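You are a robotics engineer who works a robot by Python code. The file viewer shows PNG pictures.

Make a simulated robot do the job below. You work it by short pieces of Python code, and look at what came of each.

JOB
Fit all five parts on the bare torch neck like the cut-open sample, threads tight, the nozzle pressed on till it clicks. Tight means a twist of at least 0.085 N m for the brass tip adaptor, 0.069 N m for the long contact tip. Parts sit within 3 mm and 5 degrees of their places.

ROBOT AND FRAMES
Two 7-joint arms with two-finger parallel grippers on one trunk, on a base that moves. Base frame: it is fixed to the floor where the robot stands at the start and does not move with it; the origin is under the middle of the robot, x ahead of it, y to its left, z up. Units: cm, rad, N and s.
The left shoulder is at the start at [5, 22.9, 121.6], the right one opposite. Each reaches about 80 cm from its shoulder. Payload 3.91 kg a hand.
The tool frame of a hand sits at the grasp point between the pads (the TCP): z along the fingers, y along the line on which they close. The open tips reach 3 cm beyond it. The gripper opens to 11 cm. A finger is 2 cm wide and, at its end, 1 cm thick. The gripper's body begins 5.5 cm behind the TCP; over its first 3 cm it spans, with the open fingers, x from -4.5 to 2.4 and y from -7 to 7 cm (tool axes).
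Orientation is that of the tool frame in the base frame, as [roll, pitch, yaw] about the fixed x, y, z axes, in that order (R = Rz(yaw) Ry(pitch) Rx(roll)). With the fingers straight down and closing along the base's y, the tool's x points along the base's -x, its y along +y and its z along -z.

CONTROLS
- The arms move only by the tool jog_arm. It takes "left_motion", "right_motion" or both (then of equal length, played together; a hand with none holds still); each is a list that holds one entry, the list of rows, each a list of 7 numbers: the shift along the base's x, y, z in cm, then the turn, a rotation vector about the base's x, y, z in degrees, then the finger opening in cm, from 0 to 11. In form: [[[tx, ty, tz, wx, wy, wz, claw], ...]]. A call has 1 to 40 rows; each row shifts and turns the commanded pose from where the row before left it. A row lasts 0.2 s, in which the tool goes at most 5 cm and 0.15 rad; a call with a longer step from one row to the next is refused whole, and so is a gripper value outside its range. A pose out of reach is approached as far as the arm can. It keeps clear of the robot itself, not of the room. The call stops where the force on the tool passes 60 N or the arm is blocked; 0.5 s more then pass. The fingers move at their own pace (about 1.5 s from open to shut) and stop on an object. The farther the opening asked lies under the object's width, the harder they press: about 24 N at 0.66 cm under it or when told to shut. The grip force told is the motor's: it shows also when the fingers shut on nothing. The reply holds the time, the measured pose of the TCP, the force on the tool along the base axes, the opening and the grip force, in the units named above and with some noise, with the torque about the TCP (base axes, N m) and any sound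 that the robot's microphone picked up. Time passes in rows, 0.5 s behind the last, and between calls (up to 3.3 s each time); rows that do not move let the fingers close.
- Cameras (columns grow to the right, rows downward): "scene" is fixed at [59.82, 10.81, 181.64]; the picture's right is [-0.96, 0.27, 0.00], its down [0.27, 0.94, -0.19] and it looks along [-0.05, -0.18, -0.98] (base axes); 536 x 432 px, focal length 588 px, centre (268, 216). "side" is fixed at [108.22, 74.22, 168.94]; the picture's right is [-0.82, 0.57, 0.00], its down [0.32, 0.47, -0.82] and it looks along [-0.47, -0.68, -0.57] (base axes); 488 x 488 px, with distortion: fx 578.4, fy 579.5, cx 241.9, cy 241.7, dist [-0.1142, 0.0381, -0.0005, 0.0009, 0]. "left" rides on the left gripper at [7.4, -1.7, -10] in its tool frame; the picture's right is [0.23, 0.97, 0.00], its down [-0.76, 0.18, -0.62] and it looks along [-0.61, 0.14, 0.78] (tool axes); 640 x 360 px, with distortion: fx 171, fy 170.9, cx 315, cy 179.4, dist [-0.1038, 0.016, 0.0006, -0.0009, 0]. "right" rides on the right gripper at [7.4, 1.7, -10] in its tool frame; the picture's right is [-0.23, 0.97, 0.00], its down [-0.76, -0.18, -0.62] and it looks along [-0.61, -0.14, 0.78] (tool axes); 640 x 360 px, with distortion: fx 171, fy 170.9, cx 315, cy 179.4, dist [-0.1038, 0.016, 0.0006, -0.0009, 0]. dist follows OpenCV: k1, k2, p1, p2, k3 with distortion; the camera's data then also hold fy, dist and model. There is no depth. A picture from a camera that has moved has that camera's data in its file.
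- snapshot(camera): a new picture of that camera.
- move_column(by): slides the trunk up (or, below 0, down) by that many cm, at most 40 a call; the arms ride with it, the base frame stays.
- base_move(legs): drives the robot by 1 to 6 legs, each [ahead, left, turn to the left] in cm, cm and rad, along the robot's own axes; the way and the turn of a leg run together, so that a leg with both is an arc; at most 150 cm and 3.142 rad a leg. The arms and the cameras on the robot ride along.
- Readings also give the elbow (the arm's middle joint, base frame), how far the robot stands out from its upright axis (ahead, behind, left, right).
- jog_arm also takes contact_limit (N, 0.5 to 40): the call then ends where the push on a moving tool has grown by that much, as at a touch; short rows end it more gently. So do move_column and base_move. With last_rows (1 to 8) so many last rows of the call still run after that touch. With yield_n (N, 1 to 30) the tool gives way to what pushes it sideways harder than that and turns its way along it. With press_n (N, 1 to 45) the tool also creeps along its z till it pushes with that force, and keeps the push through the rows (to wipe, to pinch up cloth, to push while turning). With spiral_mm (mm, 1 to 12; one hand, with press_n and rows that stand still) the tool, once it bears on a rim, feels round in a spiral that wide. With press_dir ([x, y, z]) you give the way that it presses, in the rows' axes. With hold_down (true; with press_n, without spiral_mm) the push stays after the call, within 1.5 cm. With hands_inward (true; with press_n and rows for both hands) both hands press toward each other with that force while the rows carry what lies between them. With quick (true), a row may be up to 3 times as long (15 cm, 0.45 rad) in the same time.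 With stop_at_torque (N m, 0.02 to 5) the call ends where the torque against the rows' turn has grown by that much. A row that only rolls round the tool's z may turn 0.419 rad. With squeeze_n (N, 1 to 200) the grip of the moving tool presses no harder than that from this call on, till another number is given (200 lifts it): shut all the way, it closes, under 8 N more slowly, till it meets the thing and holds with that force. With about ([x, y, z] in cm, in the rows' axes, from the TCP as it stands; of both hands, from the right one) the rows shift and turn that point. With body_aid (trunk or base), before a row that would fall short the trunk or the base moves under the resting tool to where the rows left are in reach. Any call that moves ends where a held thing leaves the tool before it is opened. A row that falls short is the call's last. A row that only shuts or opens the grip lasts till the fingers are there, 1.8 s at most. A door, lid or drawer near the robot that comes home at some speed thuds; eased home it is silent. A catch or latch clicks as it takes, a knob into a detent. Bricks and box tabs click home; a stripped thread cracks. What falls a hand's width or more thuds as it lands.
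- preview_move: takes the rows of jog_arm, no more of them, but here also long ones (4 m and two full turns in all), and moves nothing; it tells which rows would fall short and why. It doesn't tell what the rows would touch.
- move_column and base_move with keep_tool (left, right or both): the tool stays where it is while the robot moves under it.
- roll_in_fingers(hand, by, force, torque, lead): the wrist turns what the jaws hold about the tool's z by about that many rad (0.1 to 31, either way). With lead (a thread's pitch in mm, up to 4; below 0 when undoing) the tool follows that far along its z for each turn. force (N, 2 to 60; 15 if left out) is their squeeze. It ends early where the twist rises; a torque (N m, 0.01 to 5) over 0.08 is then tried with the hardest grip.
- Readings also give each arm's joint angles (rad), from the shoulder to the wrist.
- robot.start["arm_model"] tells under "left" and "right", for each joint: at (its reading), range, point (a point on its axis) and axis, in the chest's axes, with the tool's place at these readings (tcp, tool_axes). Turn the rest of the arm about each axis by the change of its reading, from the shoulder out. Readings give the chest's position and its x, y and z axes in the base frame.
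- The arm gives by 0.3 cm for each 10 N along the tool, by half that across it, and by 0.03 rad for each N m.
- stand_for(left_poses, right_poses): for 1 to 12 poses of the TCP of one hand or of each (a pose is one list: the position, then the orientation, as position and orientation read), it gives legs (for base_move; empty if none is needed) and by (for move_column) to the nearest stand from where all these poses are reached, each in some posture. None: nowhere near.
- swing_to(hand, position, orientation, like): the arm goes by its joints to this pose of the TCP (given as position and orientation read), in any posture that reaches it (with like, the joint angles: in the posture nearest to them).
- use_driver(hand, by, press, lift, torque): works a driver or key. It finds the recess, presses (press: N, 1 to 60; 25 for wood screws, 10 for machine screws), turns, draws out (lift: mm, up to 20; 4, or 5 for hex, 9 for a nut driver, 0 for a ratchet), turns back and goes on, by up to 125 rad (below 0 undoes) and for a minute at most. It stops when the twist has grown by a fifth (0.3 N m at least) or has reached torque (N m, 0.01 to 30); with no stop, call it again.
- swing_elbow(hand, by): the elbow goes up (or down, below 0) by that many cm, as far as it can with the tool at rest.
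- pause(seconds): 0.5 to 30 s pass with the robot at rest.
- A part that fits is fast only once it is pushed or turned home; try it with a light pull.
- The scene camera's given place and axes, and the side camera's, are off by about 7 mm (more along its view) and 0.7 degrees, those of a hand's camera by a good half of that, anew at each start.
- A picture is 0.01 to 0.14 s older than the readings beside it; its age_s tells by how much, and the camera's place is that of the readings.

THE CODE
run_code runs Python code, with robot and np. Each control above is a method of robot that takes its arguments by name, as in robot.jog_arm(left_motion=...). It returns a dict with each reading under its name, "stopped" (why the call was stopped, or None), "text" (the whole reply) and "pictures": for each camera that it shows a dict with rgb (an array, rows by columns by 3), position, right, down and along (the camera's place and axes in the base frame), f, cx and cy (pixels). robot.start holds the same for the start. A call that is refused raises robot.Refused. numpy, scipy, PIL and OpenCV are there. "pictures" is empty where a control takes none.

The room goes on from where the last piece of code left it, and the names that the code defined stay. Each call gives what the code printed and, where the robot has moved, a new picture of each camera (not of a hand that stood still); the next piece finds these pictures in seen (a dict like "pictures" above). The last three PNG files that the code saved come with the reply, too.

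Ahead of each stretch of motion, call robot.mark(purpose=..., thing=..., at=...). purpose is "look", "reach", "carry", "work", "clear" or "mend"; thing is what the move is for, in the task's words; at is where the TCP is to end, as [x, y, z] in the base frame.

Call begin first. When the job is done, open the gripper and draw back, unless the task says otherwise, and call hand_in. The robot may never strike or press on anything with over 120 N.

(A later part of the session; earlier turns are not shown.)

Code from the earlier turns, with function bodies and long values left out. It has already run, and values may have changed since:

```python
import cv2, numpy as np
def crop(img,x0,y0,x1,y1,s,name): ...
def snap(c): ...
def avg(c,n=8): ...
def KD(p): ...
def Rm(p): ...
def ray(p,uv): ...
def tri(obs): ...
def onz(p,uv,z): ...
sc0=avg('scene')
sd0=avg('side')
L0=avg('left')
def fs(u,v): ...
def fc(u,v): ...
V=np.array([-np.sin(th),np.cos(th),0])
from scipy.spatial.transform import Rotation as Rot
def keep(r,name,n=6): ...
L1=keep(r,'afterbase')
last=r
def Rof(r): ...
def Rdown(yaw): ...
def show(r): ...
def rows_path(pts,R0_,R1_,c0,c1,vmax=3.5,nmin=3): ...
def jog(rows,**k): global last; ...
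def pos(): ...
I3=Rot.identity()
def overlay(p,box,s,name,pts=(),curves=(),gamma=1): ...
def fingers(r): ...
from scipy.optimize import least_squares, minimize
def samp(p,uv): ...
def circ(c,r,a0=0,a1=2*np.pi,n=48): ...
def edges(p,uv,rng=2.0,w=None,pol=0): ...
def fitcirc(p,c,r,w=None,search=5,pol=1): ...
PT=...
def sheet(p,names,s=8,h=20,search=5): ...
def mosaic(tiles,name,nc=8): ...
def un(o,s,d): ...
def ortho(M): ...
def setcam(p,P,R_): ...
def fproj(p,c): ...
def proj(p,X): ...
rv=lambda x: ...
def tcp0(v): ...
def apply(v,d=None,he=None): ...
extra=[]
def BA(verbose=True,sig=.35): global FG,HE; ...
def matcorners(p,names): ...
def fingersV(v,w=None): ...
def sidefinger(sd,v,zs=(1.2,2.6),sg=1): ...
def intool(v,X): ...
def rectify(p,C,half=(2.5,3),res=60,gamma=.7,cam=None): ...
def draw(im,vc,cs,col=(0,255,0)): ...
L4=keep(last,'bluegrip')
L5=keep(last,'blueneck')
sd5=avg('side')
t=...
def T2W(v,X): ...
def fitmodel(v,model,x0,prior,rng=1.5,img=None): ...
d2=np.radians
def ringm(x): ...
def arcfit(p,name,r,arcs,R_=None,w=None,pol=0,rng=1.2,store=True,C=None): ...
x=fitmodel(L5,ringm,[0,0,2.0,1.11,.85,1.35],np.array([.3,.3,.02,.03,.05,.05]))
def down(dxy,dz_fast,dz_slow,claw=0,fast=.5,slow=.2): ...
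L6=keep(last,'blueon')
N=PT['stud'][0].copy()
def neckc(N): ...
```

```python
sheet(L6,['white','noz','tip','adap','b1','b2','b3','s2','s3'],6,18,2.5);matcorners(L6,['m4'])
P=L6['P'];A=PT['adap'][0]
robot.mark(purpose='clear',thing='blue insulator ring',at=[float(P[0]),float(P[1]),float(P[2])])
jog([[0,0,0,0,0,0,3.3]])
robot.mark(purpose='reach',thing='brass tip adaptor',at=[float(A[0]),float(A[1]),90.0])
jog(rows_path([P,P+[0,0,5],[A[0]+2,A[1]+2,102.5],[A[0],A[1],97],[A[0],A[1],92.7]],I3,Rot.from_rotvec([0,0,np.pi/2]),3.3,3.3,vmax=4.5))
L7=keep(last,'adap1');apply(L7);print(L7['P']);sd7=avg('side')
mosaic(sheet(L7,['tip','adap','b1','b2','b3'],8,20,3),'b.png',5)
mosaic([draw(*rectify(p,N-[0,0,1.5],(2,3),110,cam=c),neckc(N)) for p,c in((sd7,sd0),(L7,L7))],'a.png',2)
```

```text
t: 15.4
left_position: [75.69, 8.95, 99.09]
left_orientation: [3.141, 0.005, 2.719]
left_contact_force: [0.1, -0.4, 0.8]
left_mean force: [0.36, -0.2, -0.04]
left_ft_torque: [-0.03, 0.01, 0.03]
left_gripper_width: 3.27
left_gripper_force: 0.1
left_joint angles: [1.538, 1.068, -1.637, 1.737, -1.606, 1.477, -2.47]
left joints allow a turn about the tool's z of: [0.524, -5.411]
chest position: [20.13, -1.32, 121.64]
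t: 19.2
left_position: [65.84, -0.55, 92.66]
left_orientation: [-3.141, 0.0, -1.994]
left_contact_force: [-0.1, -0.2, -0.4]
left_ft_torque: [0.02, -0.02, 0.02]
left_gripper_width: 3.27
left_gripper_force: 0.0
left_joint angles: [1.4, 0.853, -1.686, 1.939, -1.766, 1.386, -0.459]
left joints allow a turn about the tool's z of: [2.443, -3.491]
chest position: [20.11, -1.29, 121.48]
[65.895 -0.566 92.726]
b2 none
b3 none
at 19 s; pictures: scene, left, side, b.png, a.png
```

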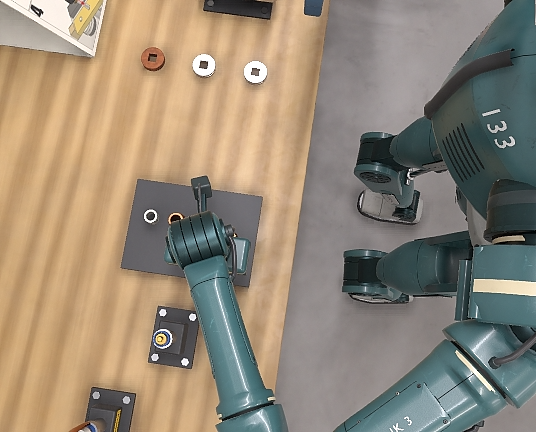

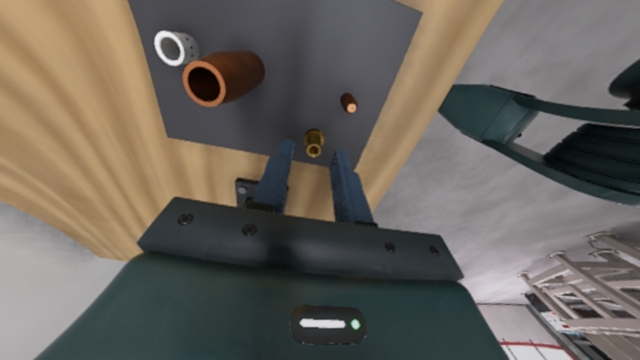

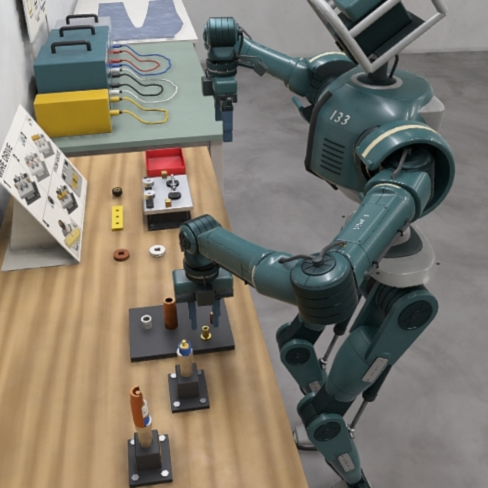

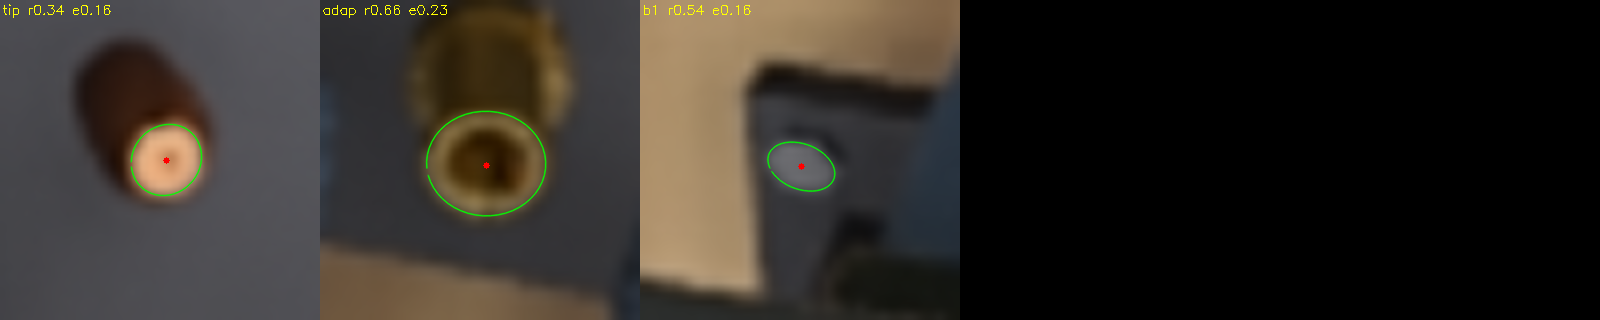

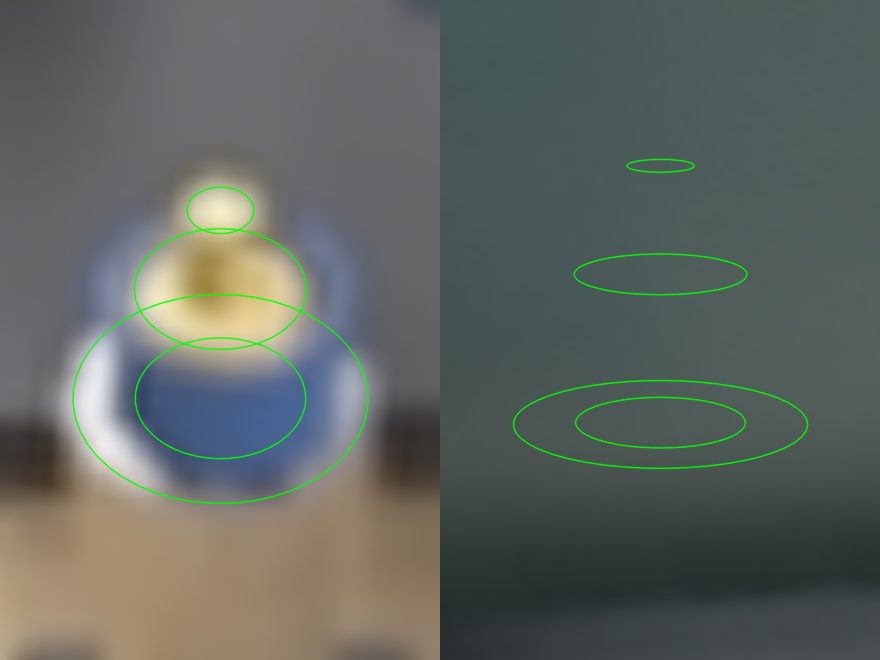

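```python
t=sheet(L7,['white','noz'],5,32,4);matcorners(L7,['m4','m2'])
t+=sheet(L6,['white','noz','tip','adap','b1','b2','b3','s2'],8,20,2.5)
mosaic(t,'b.png',5)
BA(True,sig=.2)
print(L7['P'],intool(L7,PT['adap'][0]),Rot.from_matrix(L7['R']).as_euler('xyz'))
print(intool(L6,PT['core'][0]))
```

```text
fix [ 0.288  0.352 -1.039] [ 0.767  0.378 -0.08 ] white:0.1 noz:0.0 blue:0.1 tip:0.1 stud:0.2 b1:0.0 b2:0.0 b3:0.1 b4:0.1 s2:0.1 s1:0.1 w1:0.1 w2:0.0 m1:0.0 m2:0.2 m3:0.3 m4:0.4 collar:0.1
fix [-0.217  0.098  0.04 ] [ 0.206  0.097 -0.107] white:0.1 noz:0.2 blue:0.1 tip:0.1 adap:0.1 stud:0.0 b3:0.1 b4:0.0 s2:0.1 s3:0.2 w1:0.1 w2:0.1 m1:0.1 m2:0.3 m3:0.4 m4:0.1 collar:0.0
start [-0.007  0.066  0.104] [-0.008  0.002  0.017] blue:0.1 tip:0.0 adap:0.0 noz:0.0 m2:0.1 m1:0.0 b3:0.3 s2:0.1 s3:0.3 w1:0.1 w2:0.1
afterbase [-0.025  0.035 -0.107] [ 0.017 -0.024 -0.008] blue:0.1 noz:0.1 white:0.2 b2:0.0 b3:0.2 b1:0.1 m1:0.2 m4:0.1 s2:0.1 s1:0.1 s3:0.2 w2:0.0 collar:0.3
overblue [ 0.002 -0.001 -0.038] [-0.029  0.016  0.023] blue:0.1 tip:0.1 adap:0.2 white:0.3 m2:0.1 m3:0.2 m1:0.2 b2:0.3 b1:0.1 w1:0.1 w2:0.2
blue2 [-0.036 -0.021  0.001] [-0.014  0.002 -0.005] blue:0.1 tip:0.0 adap:0.0 b2:0.2 w2:0.0 m3:0.2
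bluegrip [ 0.078  0.033 -0.019] [ 0.046 -0.016  0.013] tip:0.2 adap:0.3 w2:0.1
blueneck [ 0.005 -0.008  0.01 ] [ 0.007  0.011 -0.059] white:0.1 noz:0.1 tip:0.1 adap:0.2 b1:0.1 b2:0.2 b3:0.1 b4:0.1 s2:0.0 s3:0.0 collar:0.2 m1:0.2 core:0.2
blueon [-0.047 -0.07   0.05 ] [-0.021  0.005  0.   ] white:0.1 noz:0.1 tip:0.1 adap:0.2 b1:0.1 b2:0.1 b3:0.1 s2:0.1 s3:0.0 m4:0.1
adap1 [ 0.043 -0.039  0.005] [0.002 0.001 0.012] tip:0.3 adap:0.2 b1:0.3 white:0.2 noz:0.1 m4:0.1 m2:0.1
HE [-0.083  0.295  0.547] [ 0.32   0.047 -0.195] sd [0.036 0.027 0.068] [0.075 0.084 0.081] FG [0.947 2.994 0.024] cost 45.000059838893186 320
white [ 74.204 -10.436  88.213] [0.046 0.04  0.081]
noz [69.929 -7.665 93.115] [0.041 0.035 0.076]
blue [63.248 -8.263 87.594] [0.042 0.035 0.084]
tip [62.286 -3.614 88.828] [0.038 0.032 0.077]
adap [65.849 -0.524 88.803] [0.038 0.031 0.077]
stud [75.599  8.948 98.23 ] [0.046 0.038 0.096]
m1 [ 75.07  -17.658  86.152] [0.054 0.052 0.082]
collar [75.6    8.947 95.866] [0.045 0.038 0.086]
core [75.599  8.951 97.259] [0.046 0.039 0.09 ]
[65.938 -0.605 92.731] [-0.04   0.118  3.929] [-3.141 -0.001 -1.993]
[0.053 0.053 1.928]
at 19 s; pictures: b.png
```

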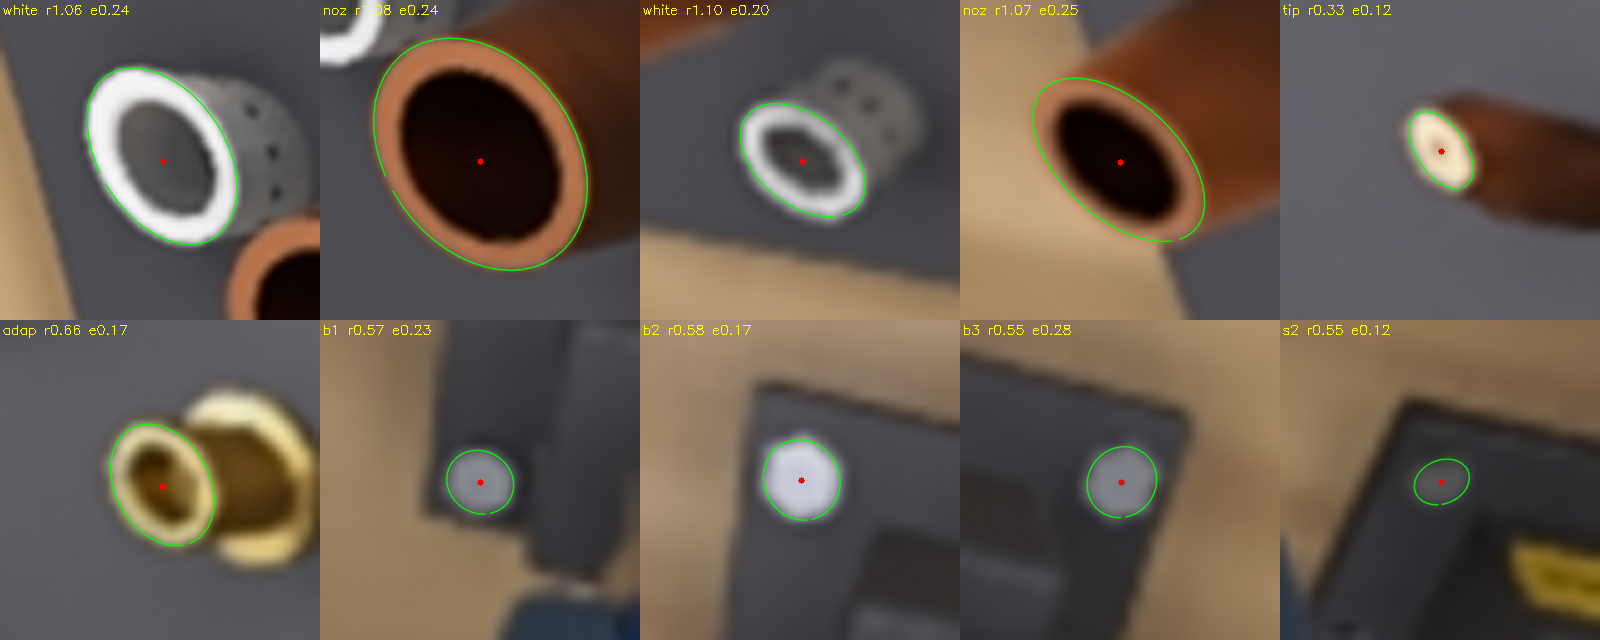

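```python
A=PT['adap'][0]
jog(rows_path([L7['P'],[A[0]+.01,A[1],90.1]],I3,I3,3.3,2.6))
def locate(v,names,corners=(),search=3,name=None):
    apply(v);t=sheet(v,names,5,24,search)
    if name:mosaic(t,name,6)
    def run():
        ks=list(v['obs'])
        def f(d):
            apply(v,d.copy());return np.r_[(proj(v,[PT[k][0] for k in ks])-np.array([v['obs'][k] for k in ks])).ravel()/.2,d[:3]/.06,d[3:]/.001]
        o=least_squares(f,np.zeros(6),loss='soft_l1',f_scale=1.5,x_scale='jac');e=f(o.x)[:-6].reshape(-1,2)*.2
        return dict(zip(ks,np.linalg.norm(e,axis=1)))
    e=run()
    if corners: matcorners(v,corners);e=run()
    for k in e:
        if e[k]>.7:v['obs'].pop(k)
    run();print('P',v['P'],'d',v['d'][:3],{k:round(float(q),1) for k,q in e.items()})
L8=keep(last,'adap2');locate(L8,['tip','adap','white','noz'],['m4','m2'],4,'b.png')
print(intool(L8,PT['adap'][0]))
```

```text
t: 20.3
left_position: [65.7, -0.54, 90.08]
left_orientation: [-3.141, 0.0, -1.996]
left_contact_force: [-0.7, -0.6, 0.8]
left_ft_torque: [0.04, -0.05, 0.02]
left_gripper_width: 2.63
left_gripper_force: 0.0
left_joint angles: [1.351, 0.841, -1.709, 1.911, -1.817, 1.339, -0.461]
left joints allow a turn about the tool's z of: [2.443, -3.491]
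chest position: [20.11, -1.3, 121.48]
no m2
P [65.835 -0.569 90.107] d [ 0.101 -0.039  0.049] {'tip': 0.3, 'adap': 0.1, 'white': 0.5, 'noz': 0.1, 'm4': 0.3}
[-0.048  0.006  1.304]
at 20 s; pictures: scene, left, side, b.png
```

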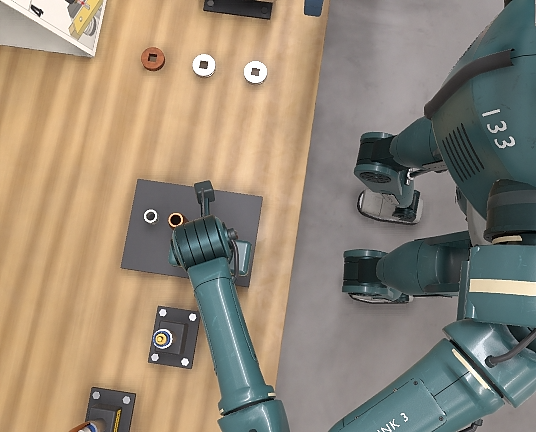

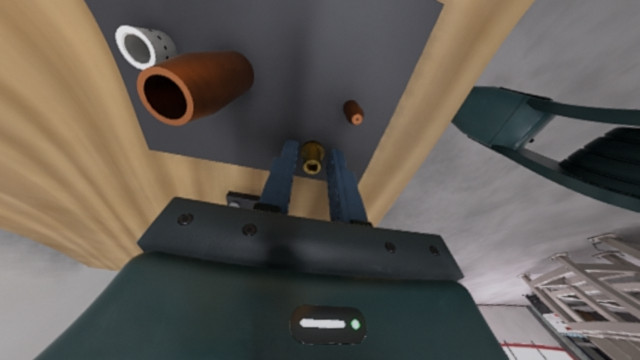

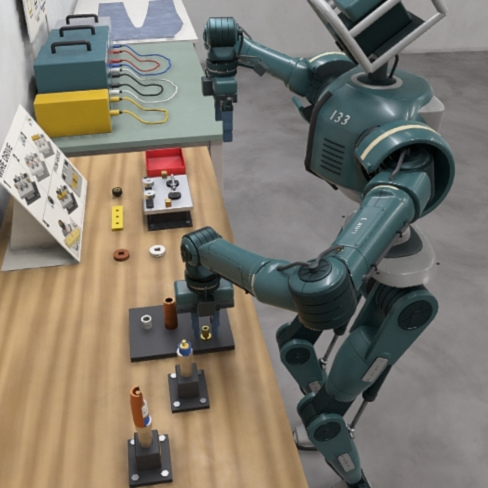

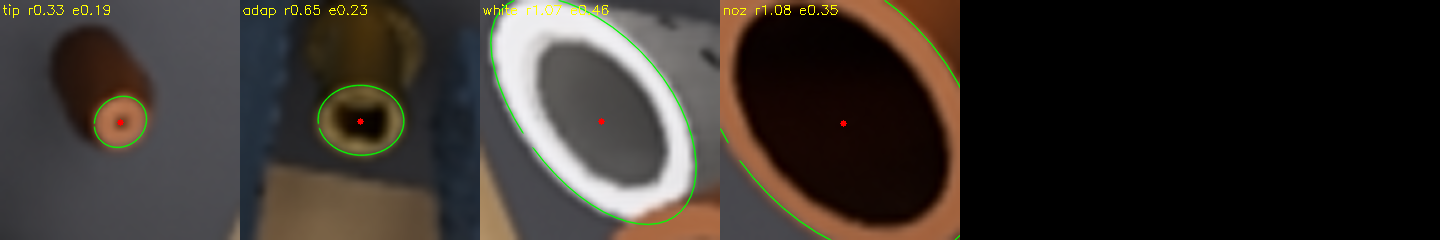

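```python
L8['obs'].pop('white',None)
d=.045*V
jog([[float(d[0]),float(d[1]),0,0,0,0,2.6],[0,0,0,0,0,0,0]],squeeze_n=20)
L9=keep(last,'adapgrip');locate(L9,['tip','noz'],['m4'],4)
f=fitcirc(L9,PT['adap'][0],.66,None,2);print('held top',intool(L9,onz(L9,f['uv'],PT['adap'][0][2])),f['rms'])
overlay(L9,(270,110,370,200),8,'c.png',curves=[f['curve']],gamma=.7)
if 1.0<last['left_gripper_width']<1.5:
    N=PT['stud'][0].copy()
    robot.mark(purpose='carry',thing='brass tip adaptor',at=[float(N[0]),float(N[1]),102.0])
    P=L9['P'];jog(rows_path([P,P+[0,0,6],[N[0]-4,N[1]-4,105.3],[N[0],N[1],105.0]],I3,Rot.from_rotvec([0,0,np.pi/2]),0,0,vmax=4.5))
    L10=keep(last,'adapneck');locate(L10,['white','noz','tip','b1','b2','b3','b4'],[],4,'b.png');sd10=avg('side')
    overlay(L10,(270,100,370,190),12,'a.png',curves=[proj(L10,c) for c in neckc(N)],gamma=.7)
```

```text
t: 21.4
left_position: [65.72, -0.49, 90.11]
left_orientation: [-3.139, 0.0, -1.994]
left_contact_force: [0.4, -0.9, 0.9]
left_ft_torque: [-0.04, 0.03, 0.04]
left_gripper_width: 1.32
left_gripper_force: 20.6
left_joint angles: [1.351, 0.841, -1.707, 1.913, -1.817, 1.339, -0.461]
left joints allow a turn about the tool's z of: [2.443, -3.491]
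chest position: [20.11, -1.29, 121.48]
P [65.863 -0.514 90.111] d [ 0.113 -0.032  0.03 ] {'tip': 0.1, 'noz': 0.0, 'm4': 0.1}
held top [0.134 0.104 1.308] 0.2922277406886427
t: 22.9
left_position: [65.95, -0.16, 95.21]
left_orientation: [-3.138, -0.002, -1.641]
left_contact_force: [-0.2, -0.4, 0.0]
left_ft_torque: [-0.01, 0.0, 0.03]
left_gripper_width: 0.02
left_gripper_force: 0.1
left_joint angles: [1.436, 0.881, -1.651, 1.97, -1.724, 1.435, -0.115]
left joints allow a turn about the tool's z of: [2.793, -3.142]
chest position: [20.11, -1.28, 121.5]
stopped in row 6 (left hand): the held thing left the tool; the commanded pose is now the measured one
P [66.064 -0.14  95.216] d [ 0.116 -0.035 -0.02 ] {'white': 0.3, 'noz': 0.3, 'tip': 0.2, 'b1': 0.2, 'b2': 0.2, 'b3': 0.1, 'b4': 5.7}
at 23 s; pictures: scene, left, side, c.png, b.png, a.png
```

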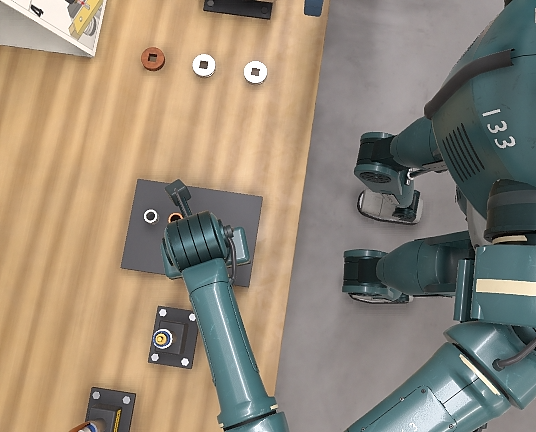

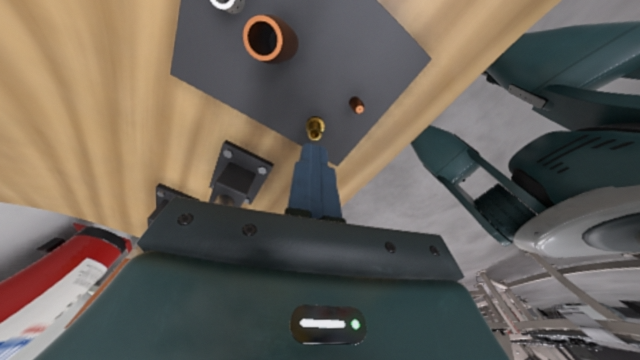

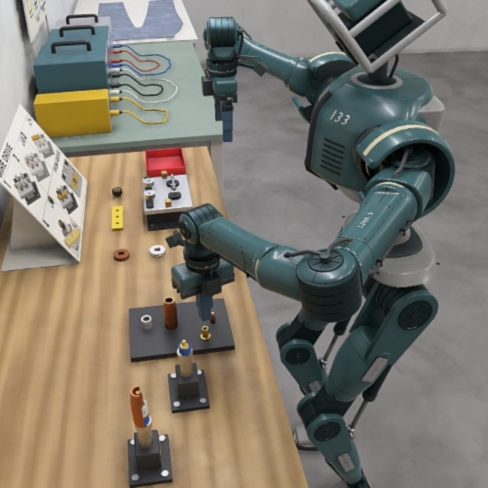

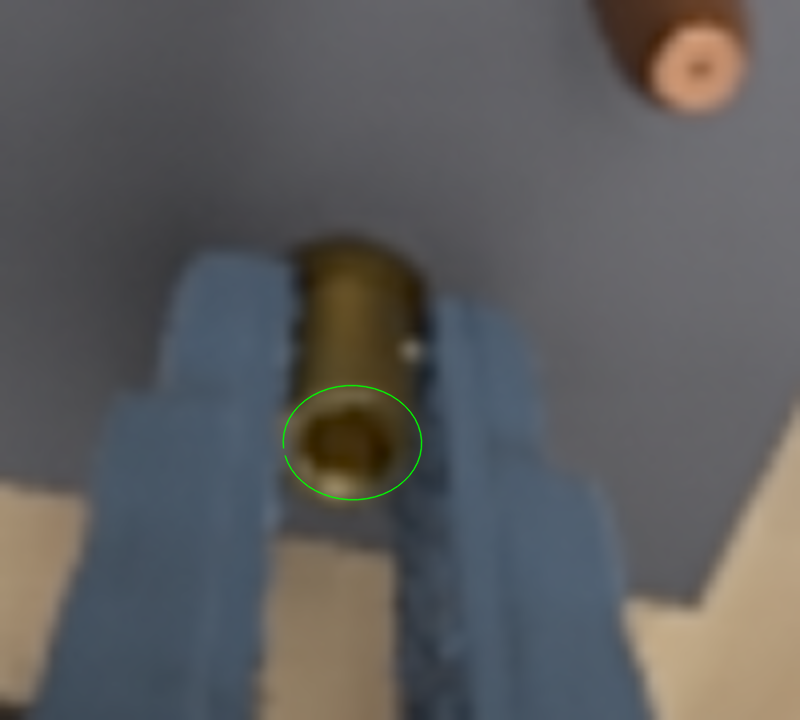

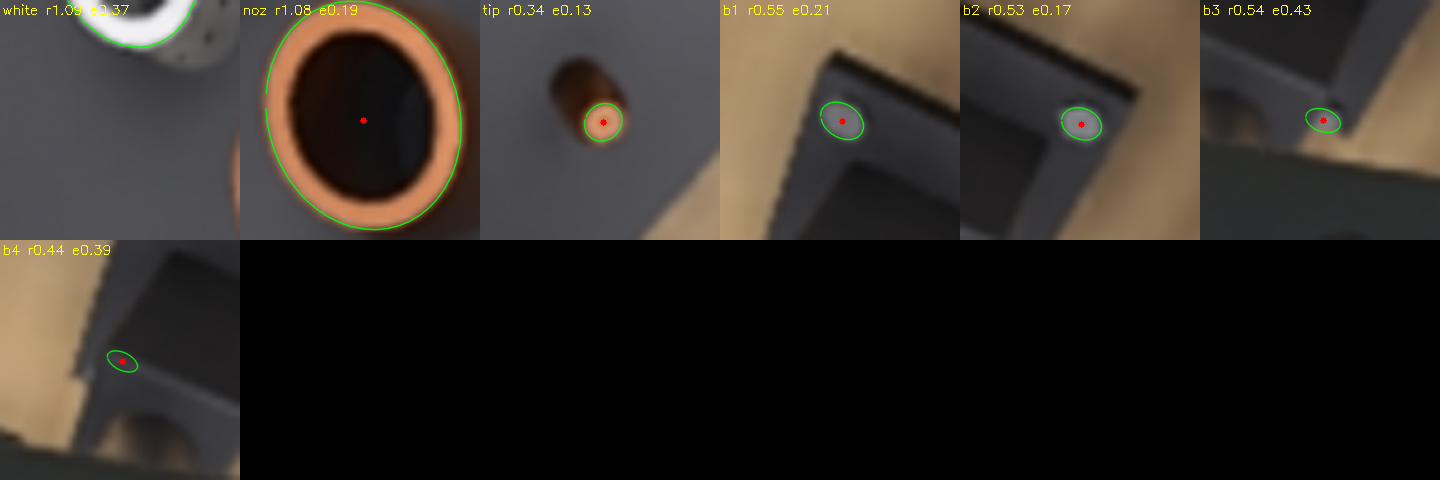

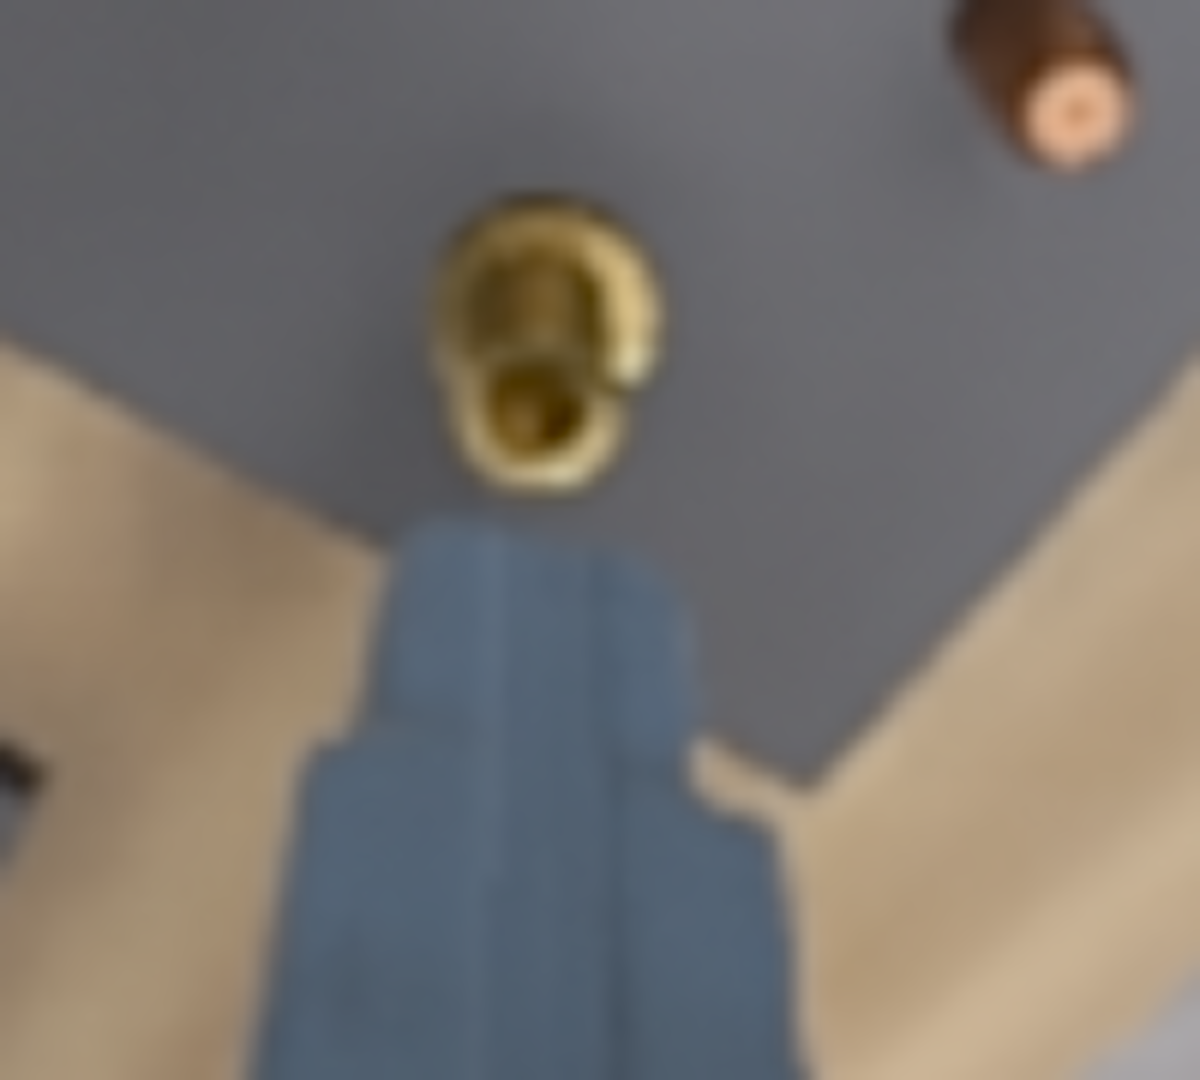

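```python
print(last['text'])
L10['obs'].pop('white',None)
f=fitcirc(L10,PT['adap'][0],.66,None,3);sd10.update({k:sd0[k] for k in('position','right','down','along')});g=fitcirc(sd10,PT['adap'][0],.68,None,3)
print(PT['adap'][0],tri([(L10,f['uv']),(sd10,g['uv'])]),f['rms'],g['rms'],g['uv']-sd0['obs']['adap'])
A=PT['adap'][0]
def adapc(A): return [circ(A+[0,0,dz],r_) for dz,r_ in[(0,.68),(-2.2,1.0),(-2.65,1.0)]]
mosaic([draw(*rectify(p,A-[0,0,1.3],(2,2.5),90,cam=c),adapc(A)) for p,c in((sd0,sd0),(sd10,sd0),(L7,L7),(L10,L10),(L8,L8),(L9,L9),(L4,L4),(L6,L6))],'a.png',4)
mosaic([rectify(p,A-[0,0,1.3],(2,2.5),90,cam=c)[0] for p,c in((sd0,sd0),(sd10,sd0),(L7,L7),(L10,L10),(L8,L8),(L9,L9),(L4,L4),(L6,L6))],'b.png',4)
```

```text
t: 22.9
left_position: [65.95, -0.16, 95.21]
left_orientation: [-3.138, -0.002, -1.641]
left_contact_force: [-0.2, -0.4, 0.0]
left_ft_torque: [-0.01, 0.0, 0.03]
left_gripper_width: 0.02
left_gripper_force: 0.1
left_joint angles: [1.436, 0.881, -1.651, 1.97, -1.724, 1.435, -0.115]
left_elbow: [62.74, 29.5, 118.76]
right_position: [42.76, -28.32, 119.03]
right_orientation: [-3.141, -0.001, 2.718]
right_contact_force: [-0.7, -0.4, 0.7]
right_ft_torque: [0.03, 0.03, -0.01]
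right_gripper_width: 10.98
right_gripper_force: 0.0
right_joint angles: [1.852, 0.787, -1.267, 2.161, -1.11, 1.861, -1.669]
right_elbow: [27.03, -51.94, 128.46]
left joints allow a turn about the tool's z of: [2.793, -3.142]
trunk travel left (down, up): [-43.6, 6.7]
robot x, y, heading: [20.05, -0.98, -0.427]
stands out: [47.7, 29.5, 51.7, 50.1]
chest position: [20.11, -1.28, 121.5]
chest axes: [[0.9117, -0.4108, 0.0], [0.4108, 0.9117, -0.0001], [0.0001, 0.0001, 1.0]]
stopped in row 6 (left hand): the held thing left the tool; the commanded pose is now the measured one
[65.849 -0.524 88.803] (array([65.946, -0.554, 88.764]), [np.float64(0.014869286134481529), np.float64(0.014869286134503761)]) 0.380108353795203 0.14336264742606067 [-0.442  0.162]
at 23 s; pictures: a.png, b.png
```

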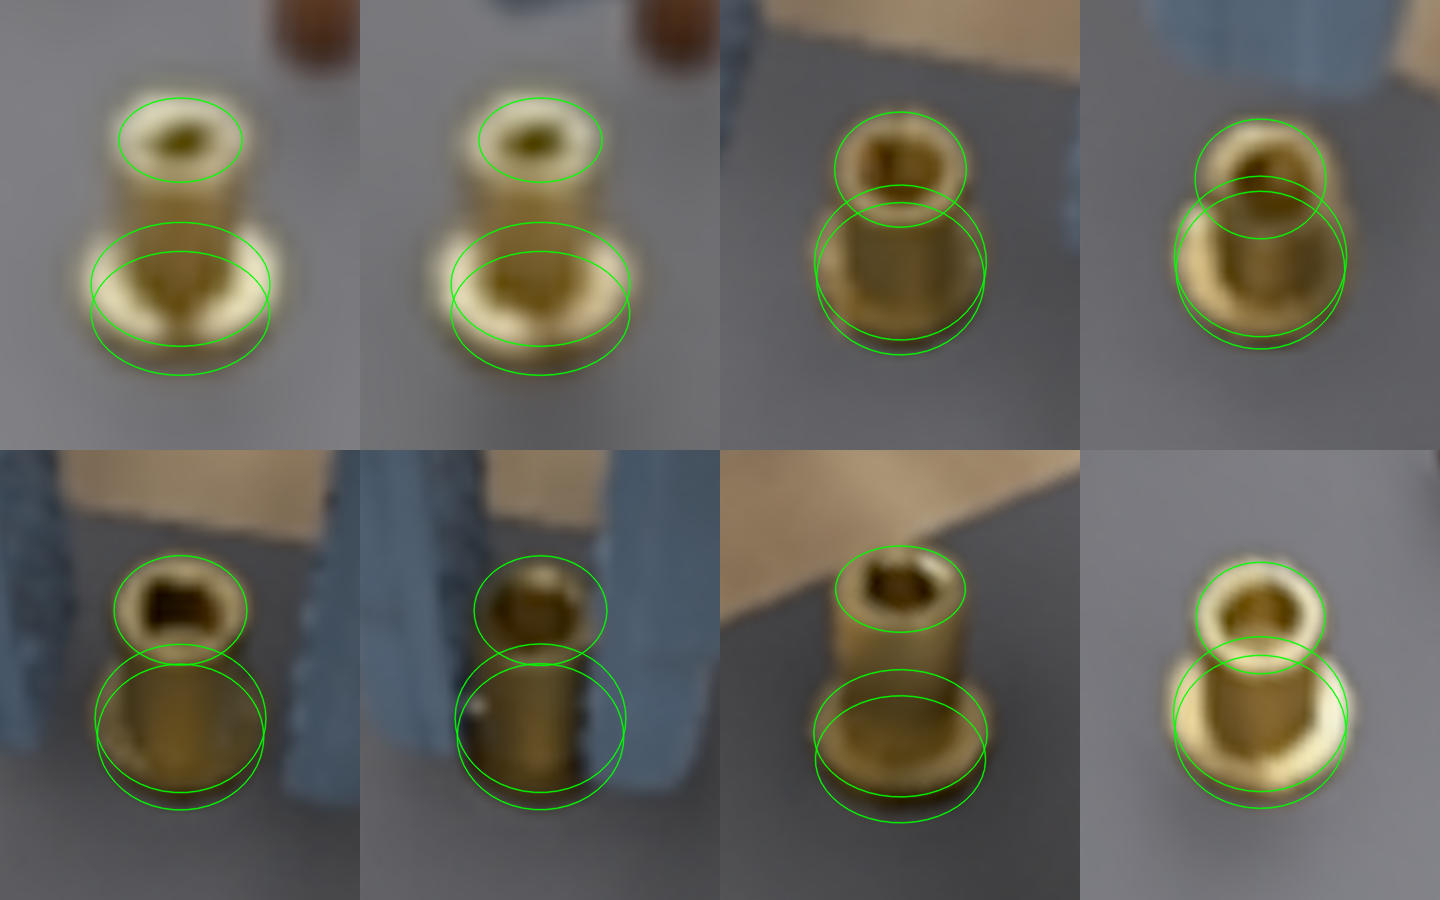

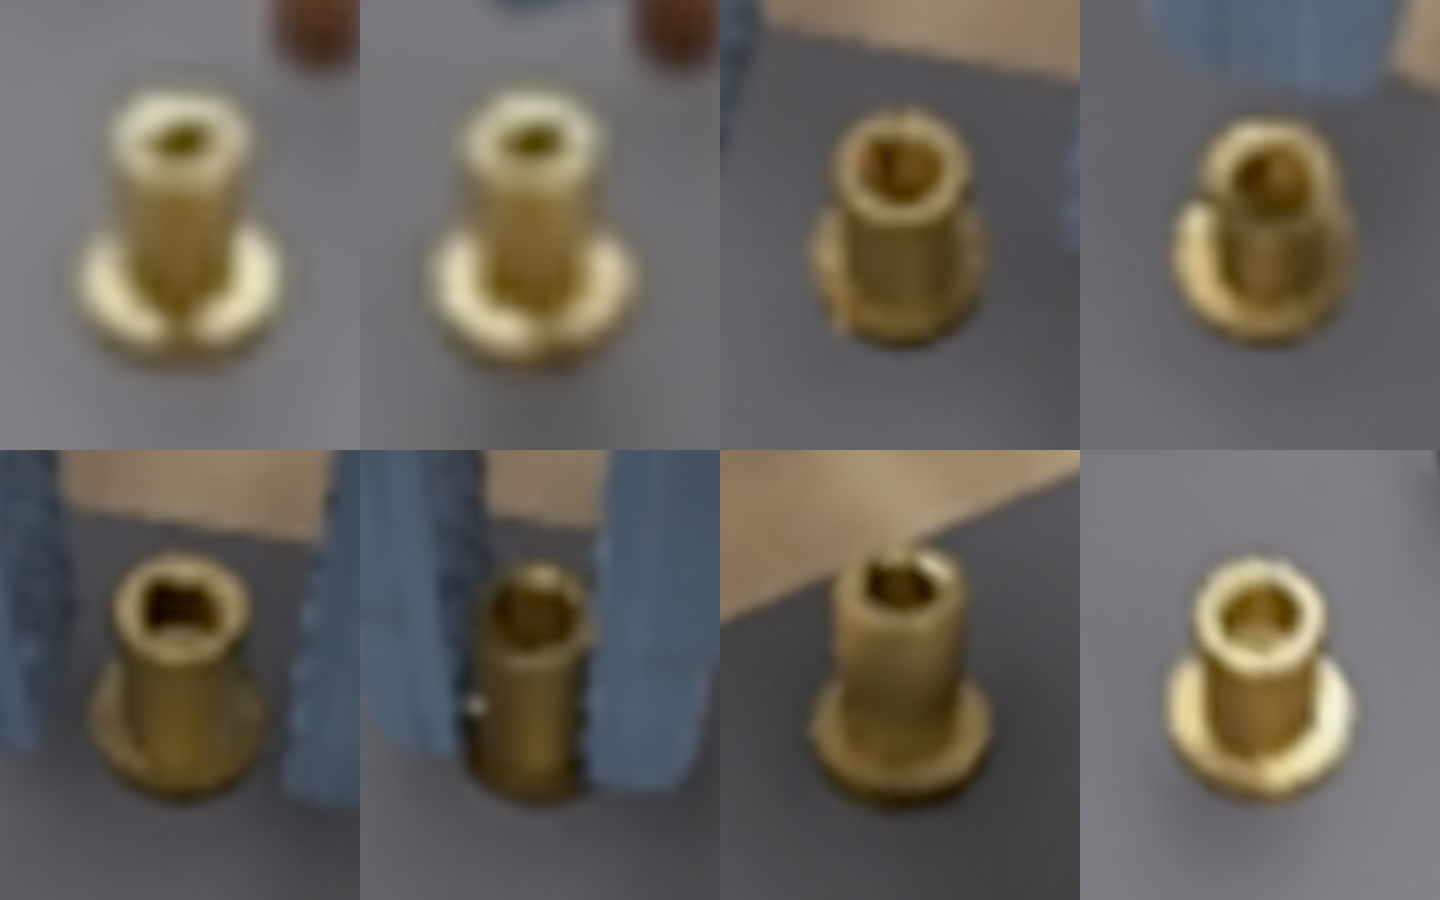

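```python
BA(False,sig=.2)
f=fitcirc(L10,PT['adap'][0],.66,None,3);sd10.update({k:sd0[k] for k in('position','right','down','along')});g=fitcirc(sd10,PT['adap'][0],.68,None,3)
A2=tri([(L10,f['uv']),(sd10,g['uv'])])[0];A2[2]=PT['adap'][0][2];print(A2,L10['P'])
def level(v):
    z=v['R'][:,2];return Rot.from_rotvec(np.cross(z,[0,0,-1]))
print(np.degrees(level(L10).as_rotvec()))
robot.mark(purpose='mend',thing='brass tip adaptor',at=[float(A2[0]),float(A2[1]),89.95])
jog(rows_path([L10['P'],[A2[0],A2[1],93],[A2[0],A2[1],89.95]],I3,level(L10),0,2.7,nmin=7),squeeze_n=200)
L11=keep(last,'adap3');locate(L11,['tip','noz','b1'],['m4','m2'],4,'b.png')
f=fitcirc(L11,A2,.66,None,3);A3=onz(L11,f['uv'],A2[2]);print(A3,intool(L11,A3),f['rms'])
overlay(L11,(270,110,370,200),8,'c.png',curves=[f['curve']],gamma=.7);
```

```text
HE [-0.063  0.281  0.503] [ 0.296  0.041 -0.199] sd [0.032 0.025 0.064] [0.07  0.079 0.08 ] FG [0.951 2.994 0.034] cost 49.684356884253404 362
white [ 74.153 -10.437  88.245] [0.038 0.035 0.075]
noz [69.878 -7.662 93.15 ] [0.032 0.029 0.069]
blue [63.197 -8.266 87.627] [0.035 0.03  0.078]
tip [62.233 -3.619 88.864] [0.029 0.026 0.07 ]
adap [65.802 -0.527 88.836] [0.029 0.026 0.07 ]
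stud [75.551  8.945 98.261] [0.04  0.035 0.092]
m1 [ 75.019 -17.66   86.18 ] [0.047 0.047 0.075]
collar [75.553  8.944 95.899] [0.039 0.035 0.081]
core [75.551  8.949 97.294] [0.04  0.036 0.086]
[65.897 -0.553 88.836] [65.998 -0.117 95.233]
[0.184 0.15  0.   ]
t: 24.6
left_position: [65.86, -0.47, 90.0]
left_orientation: [-3.138, -0.002, -1.641]
left_contact_force: [0.1, -0.2, -0.4]
left_ft_torque: [-0.01, 0.02, 0.03]
left_gripper_width: 2.71
left_gripper_force: 0.1
left_joint angles: [1.337, 0.841, -1.696, 1.908, -1.826, 1.342, -0.113]
left joints allow a turn about the tool's z of: [2.793, -3.142]
chest position: [20.11, -1.29, 121.5]
P [65.908 -0.529 89.977] d [0.056 0.043 0.004] {'tip': 0.1, 'noz': 0.1, 'b1': 0.3, 'm4': 0.1, 'm2': 0.0}
[65.908 -0.55  88.836] [0.018 0.002 1.141] 0.6036453061697992
at 25 s; pictures: scene, left, side, b.png, c.png
```

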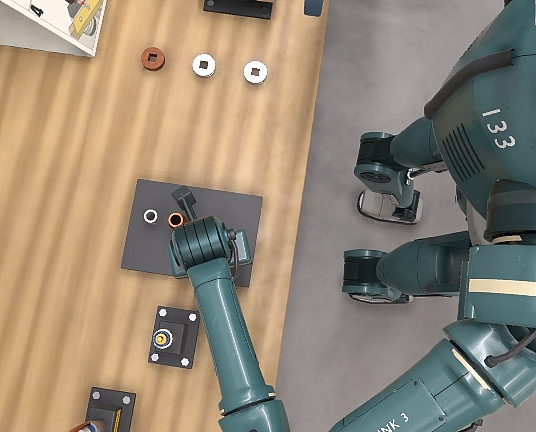

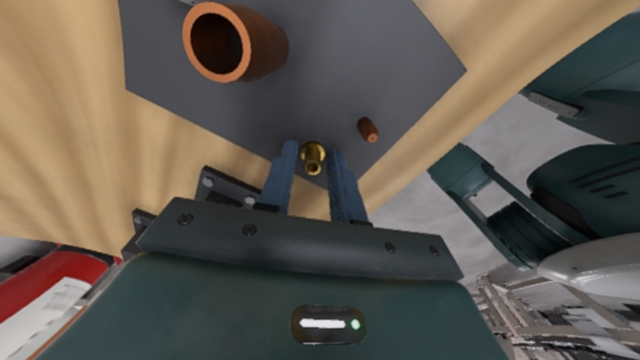

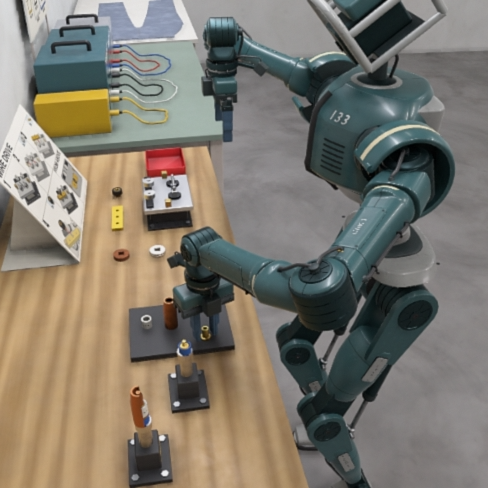

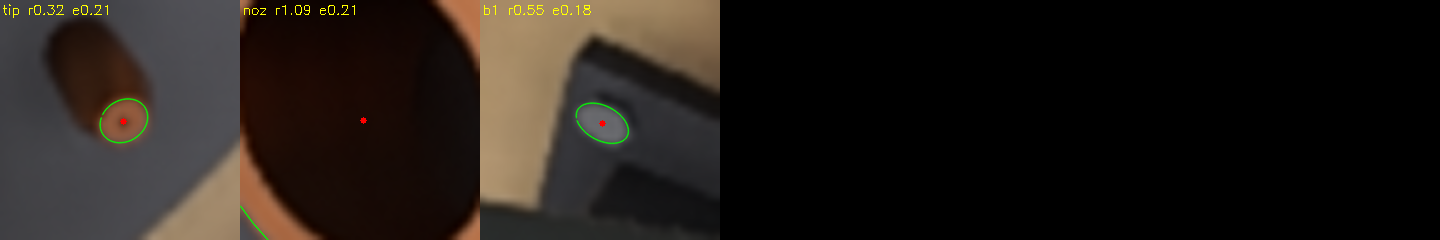

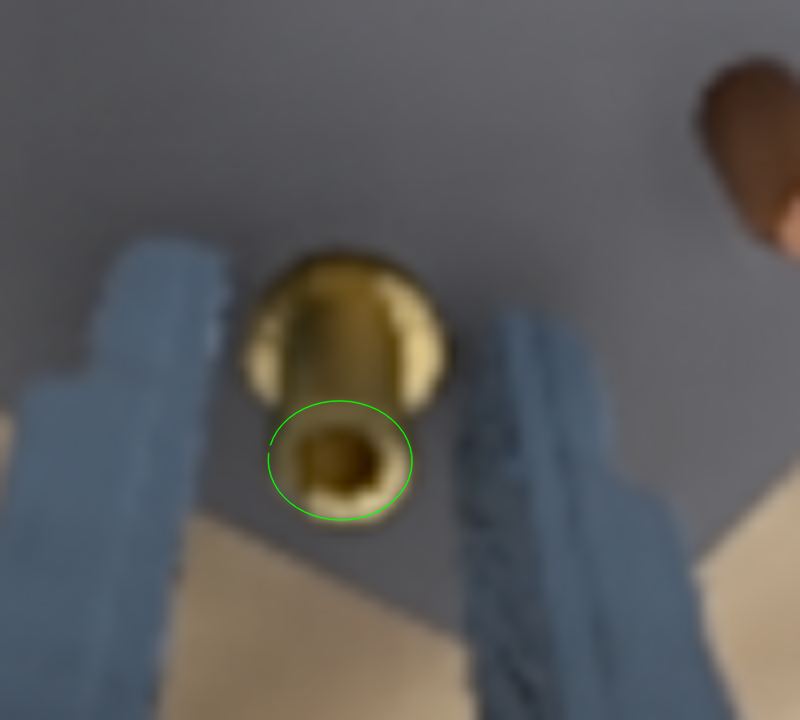

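```python
jog([[0,0,0,0,0,0,0]]*2)
robot.mark(purpose='carry',thing='brass tip adaptor',at=[float(N[0]),float(N[1]),102.0])
jog([[0,0,.3,0,0,0,0]]*4,contact_limit=8)
L12=keep(last,'adap4');locate(L12,['tip','noz','b1'],['m4','m2'],4);sd12=avg('side')
overlay(L12,(270,110,370,200),8,'c.png',curves=[f['curve']],gamma=.7);overlay(sd12,(180,295,235,350),14,'a.png',gamma=.7);
```

```text
t: 25.6
left_position: [65.86, -0.47, 89.99]
left_orientation: [-3.138, -0.002, -1.641]
left_contact_force: [0.3, -0.3, 0.3]
left_mean force: [0.31, -0.14, 0.02]
left_ft_torque: [-0.03, 0.03, -0.01]
left_gripper_width: 1.31
left_gripper_force: 24.4
left_joint angles: [1.337, 0.841, -1.696, 1.908, -1.826, 1.342, -0.113]
left joints allow a turn about the tool's z of: [2.793, -3.142]
chest position: [20.11, -1.29, 121.5]
t: 26.9
left_position: [65.91, -0.51, 91.25]
left_orientation: [-3.138, -0.002, -1.641]
left_contact_force: [0.3, -0.7, -1.3]
left_ft_torque: [0.0, -0.01, 0.0]
left_gripper_width: 1.31
left_gripper_force: 23.7
left_joint angles: [1.356, 0.848, -1.682, 1.923, -1.805, 1.365, -0.112]
left joints allow a turn about the tool's z of: [2.793, -3.142]
chest position: [20.11, -1.28, 121.5]
P [65.919 -0.491 91.133] d [-0.027  0.013 -0.063] {'tip': 0.1, 'noz': 0.0, 'b1': 0.3, 'm4': 0.1, 'm2': 0.1}
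at 27 s; pictures: scene, left, side, c.png, a.png
```

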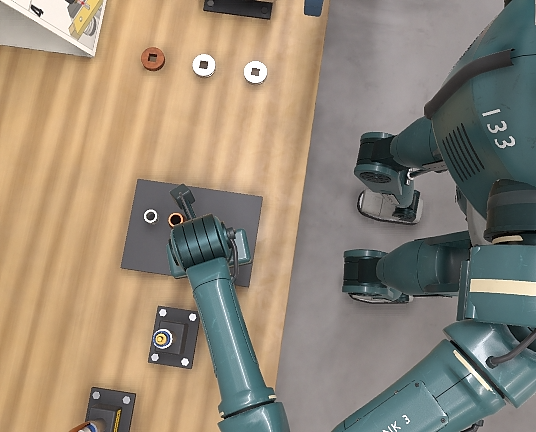

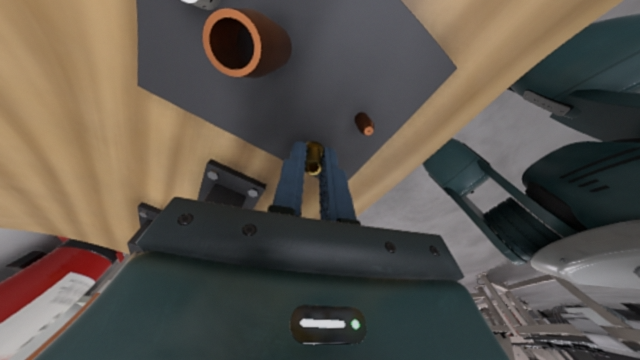

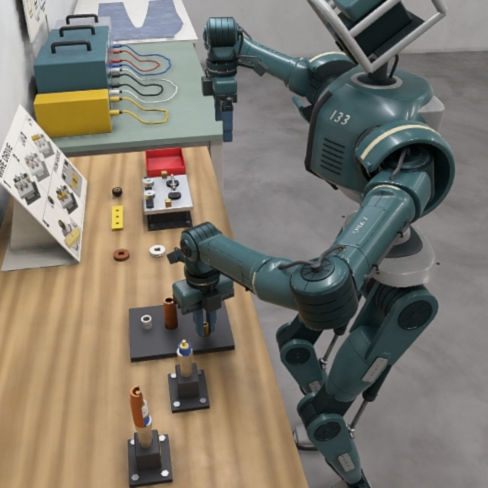

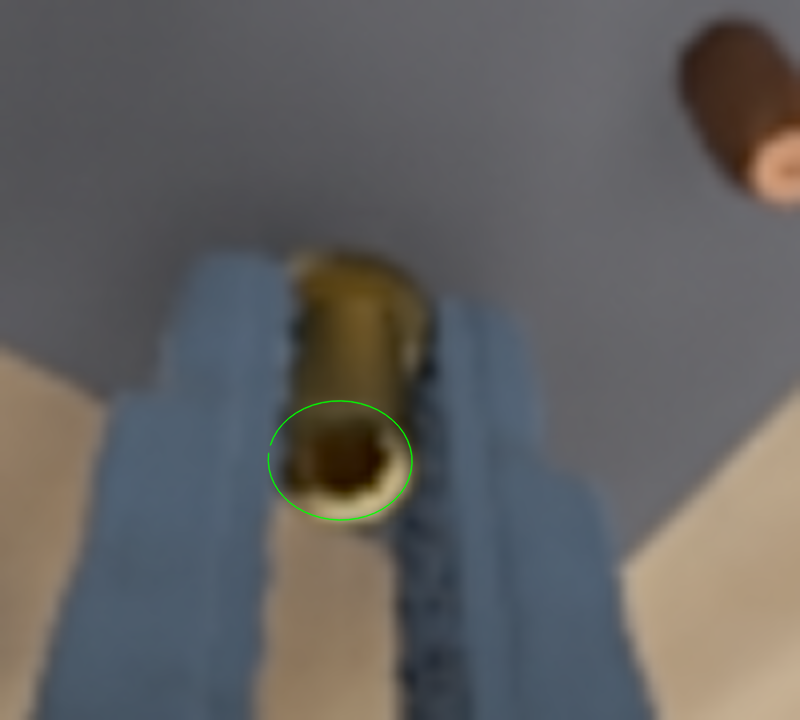

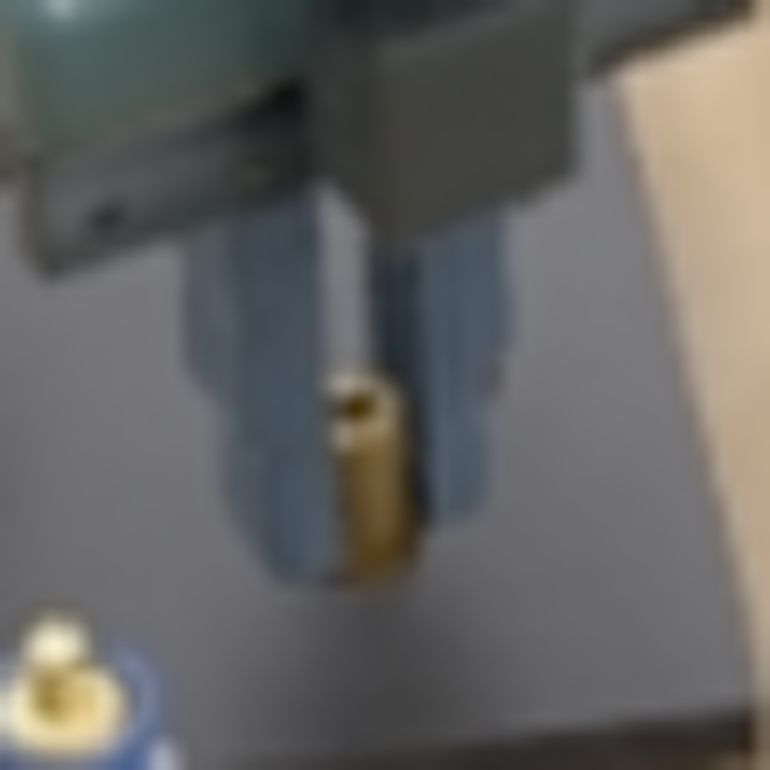

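```python
N=PT['stud'][0].copy();P=L12['P']
def rows_path(pts,R0_,R1_,c0,c1,vmax=3.5,nmin=3):
    pts=np.array(pts,float)
    if len(pts)>2:
        for it in range(3):
            q=[pts[0]]
            for i,(a,b) in enumerate(zip(pts[:-1],pts[1:])):
                L=np.linalg.norm(b-a); f=min(0.25,1.5/max(L,1e-6))
                if i>0:q.append(a+(b-a)*f)
                if i<len(pts)-2:q.append(b-(b-a)*f)
            q.append(pts[-1]);pts=np.array(q)
    s=np.r_[0,np.cumsum(np.linalg.norm(np.diff(pts,axis=0),axis=1))]
    w=(R1_*R0_.inv()).as_rotvec()
    n=int(max(nmin,np.ceil(1.5*s[-1]/vmax),np.ceil(np.linalg.norm(w)/0.145)+2))
    t=np.linspace(0,1,n+1);e=3*t**2-2*t**3
    k=np.minimum(1,np.minimum(np.arange(1,n+1),np.arange(n,0,-1))/3);k/=k.sum()
    P=np.array([np.interp(e*s[-1],s,pts[:,j]) for j in range(3)]).T
    return [list(map(float,np.r_[P[i+1]-P[i],np.degrees(w)*k[i],c1])) for i in range(n)]
rows=rows_path([P,P+[0,0,5],[N[0]-4,N[1]-4,105.0],[N[0],N[1],104.9]],I3,Rot.from_rotvec([0,0,2.79]),0,0,vmax=4.5)
pv=robot.preview_move(left_motion=[rows]);print(len(rows),pv['text'])
```

```text
22 every row is in reach
at 27 s; pictures: scene, side
```

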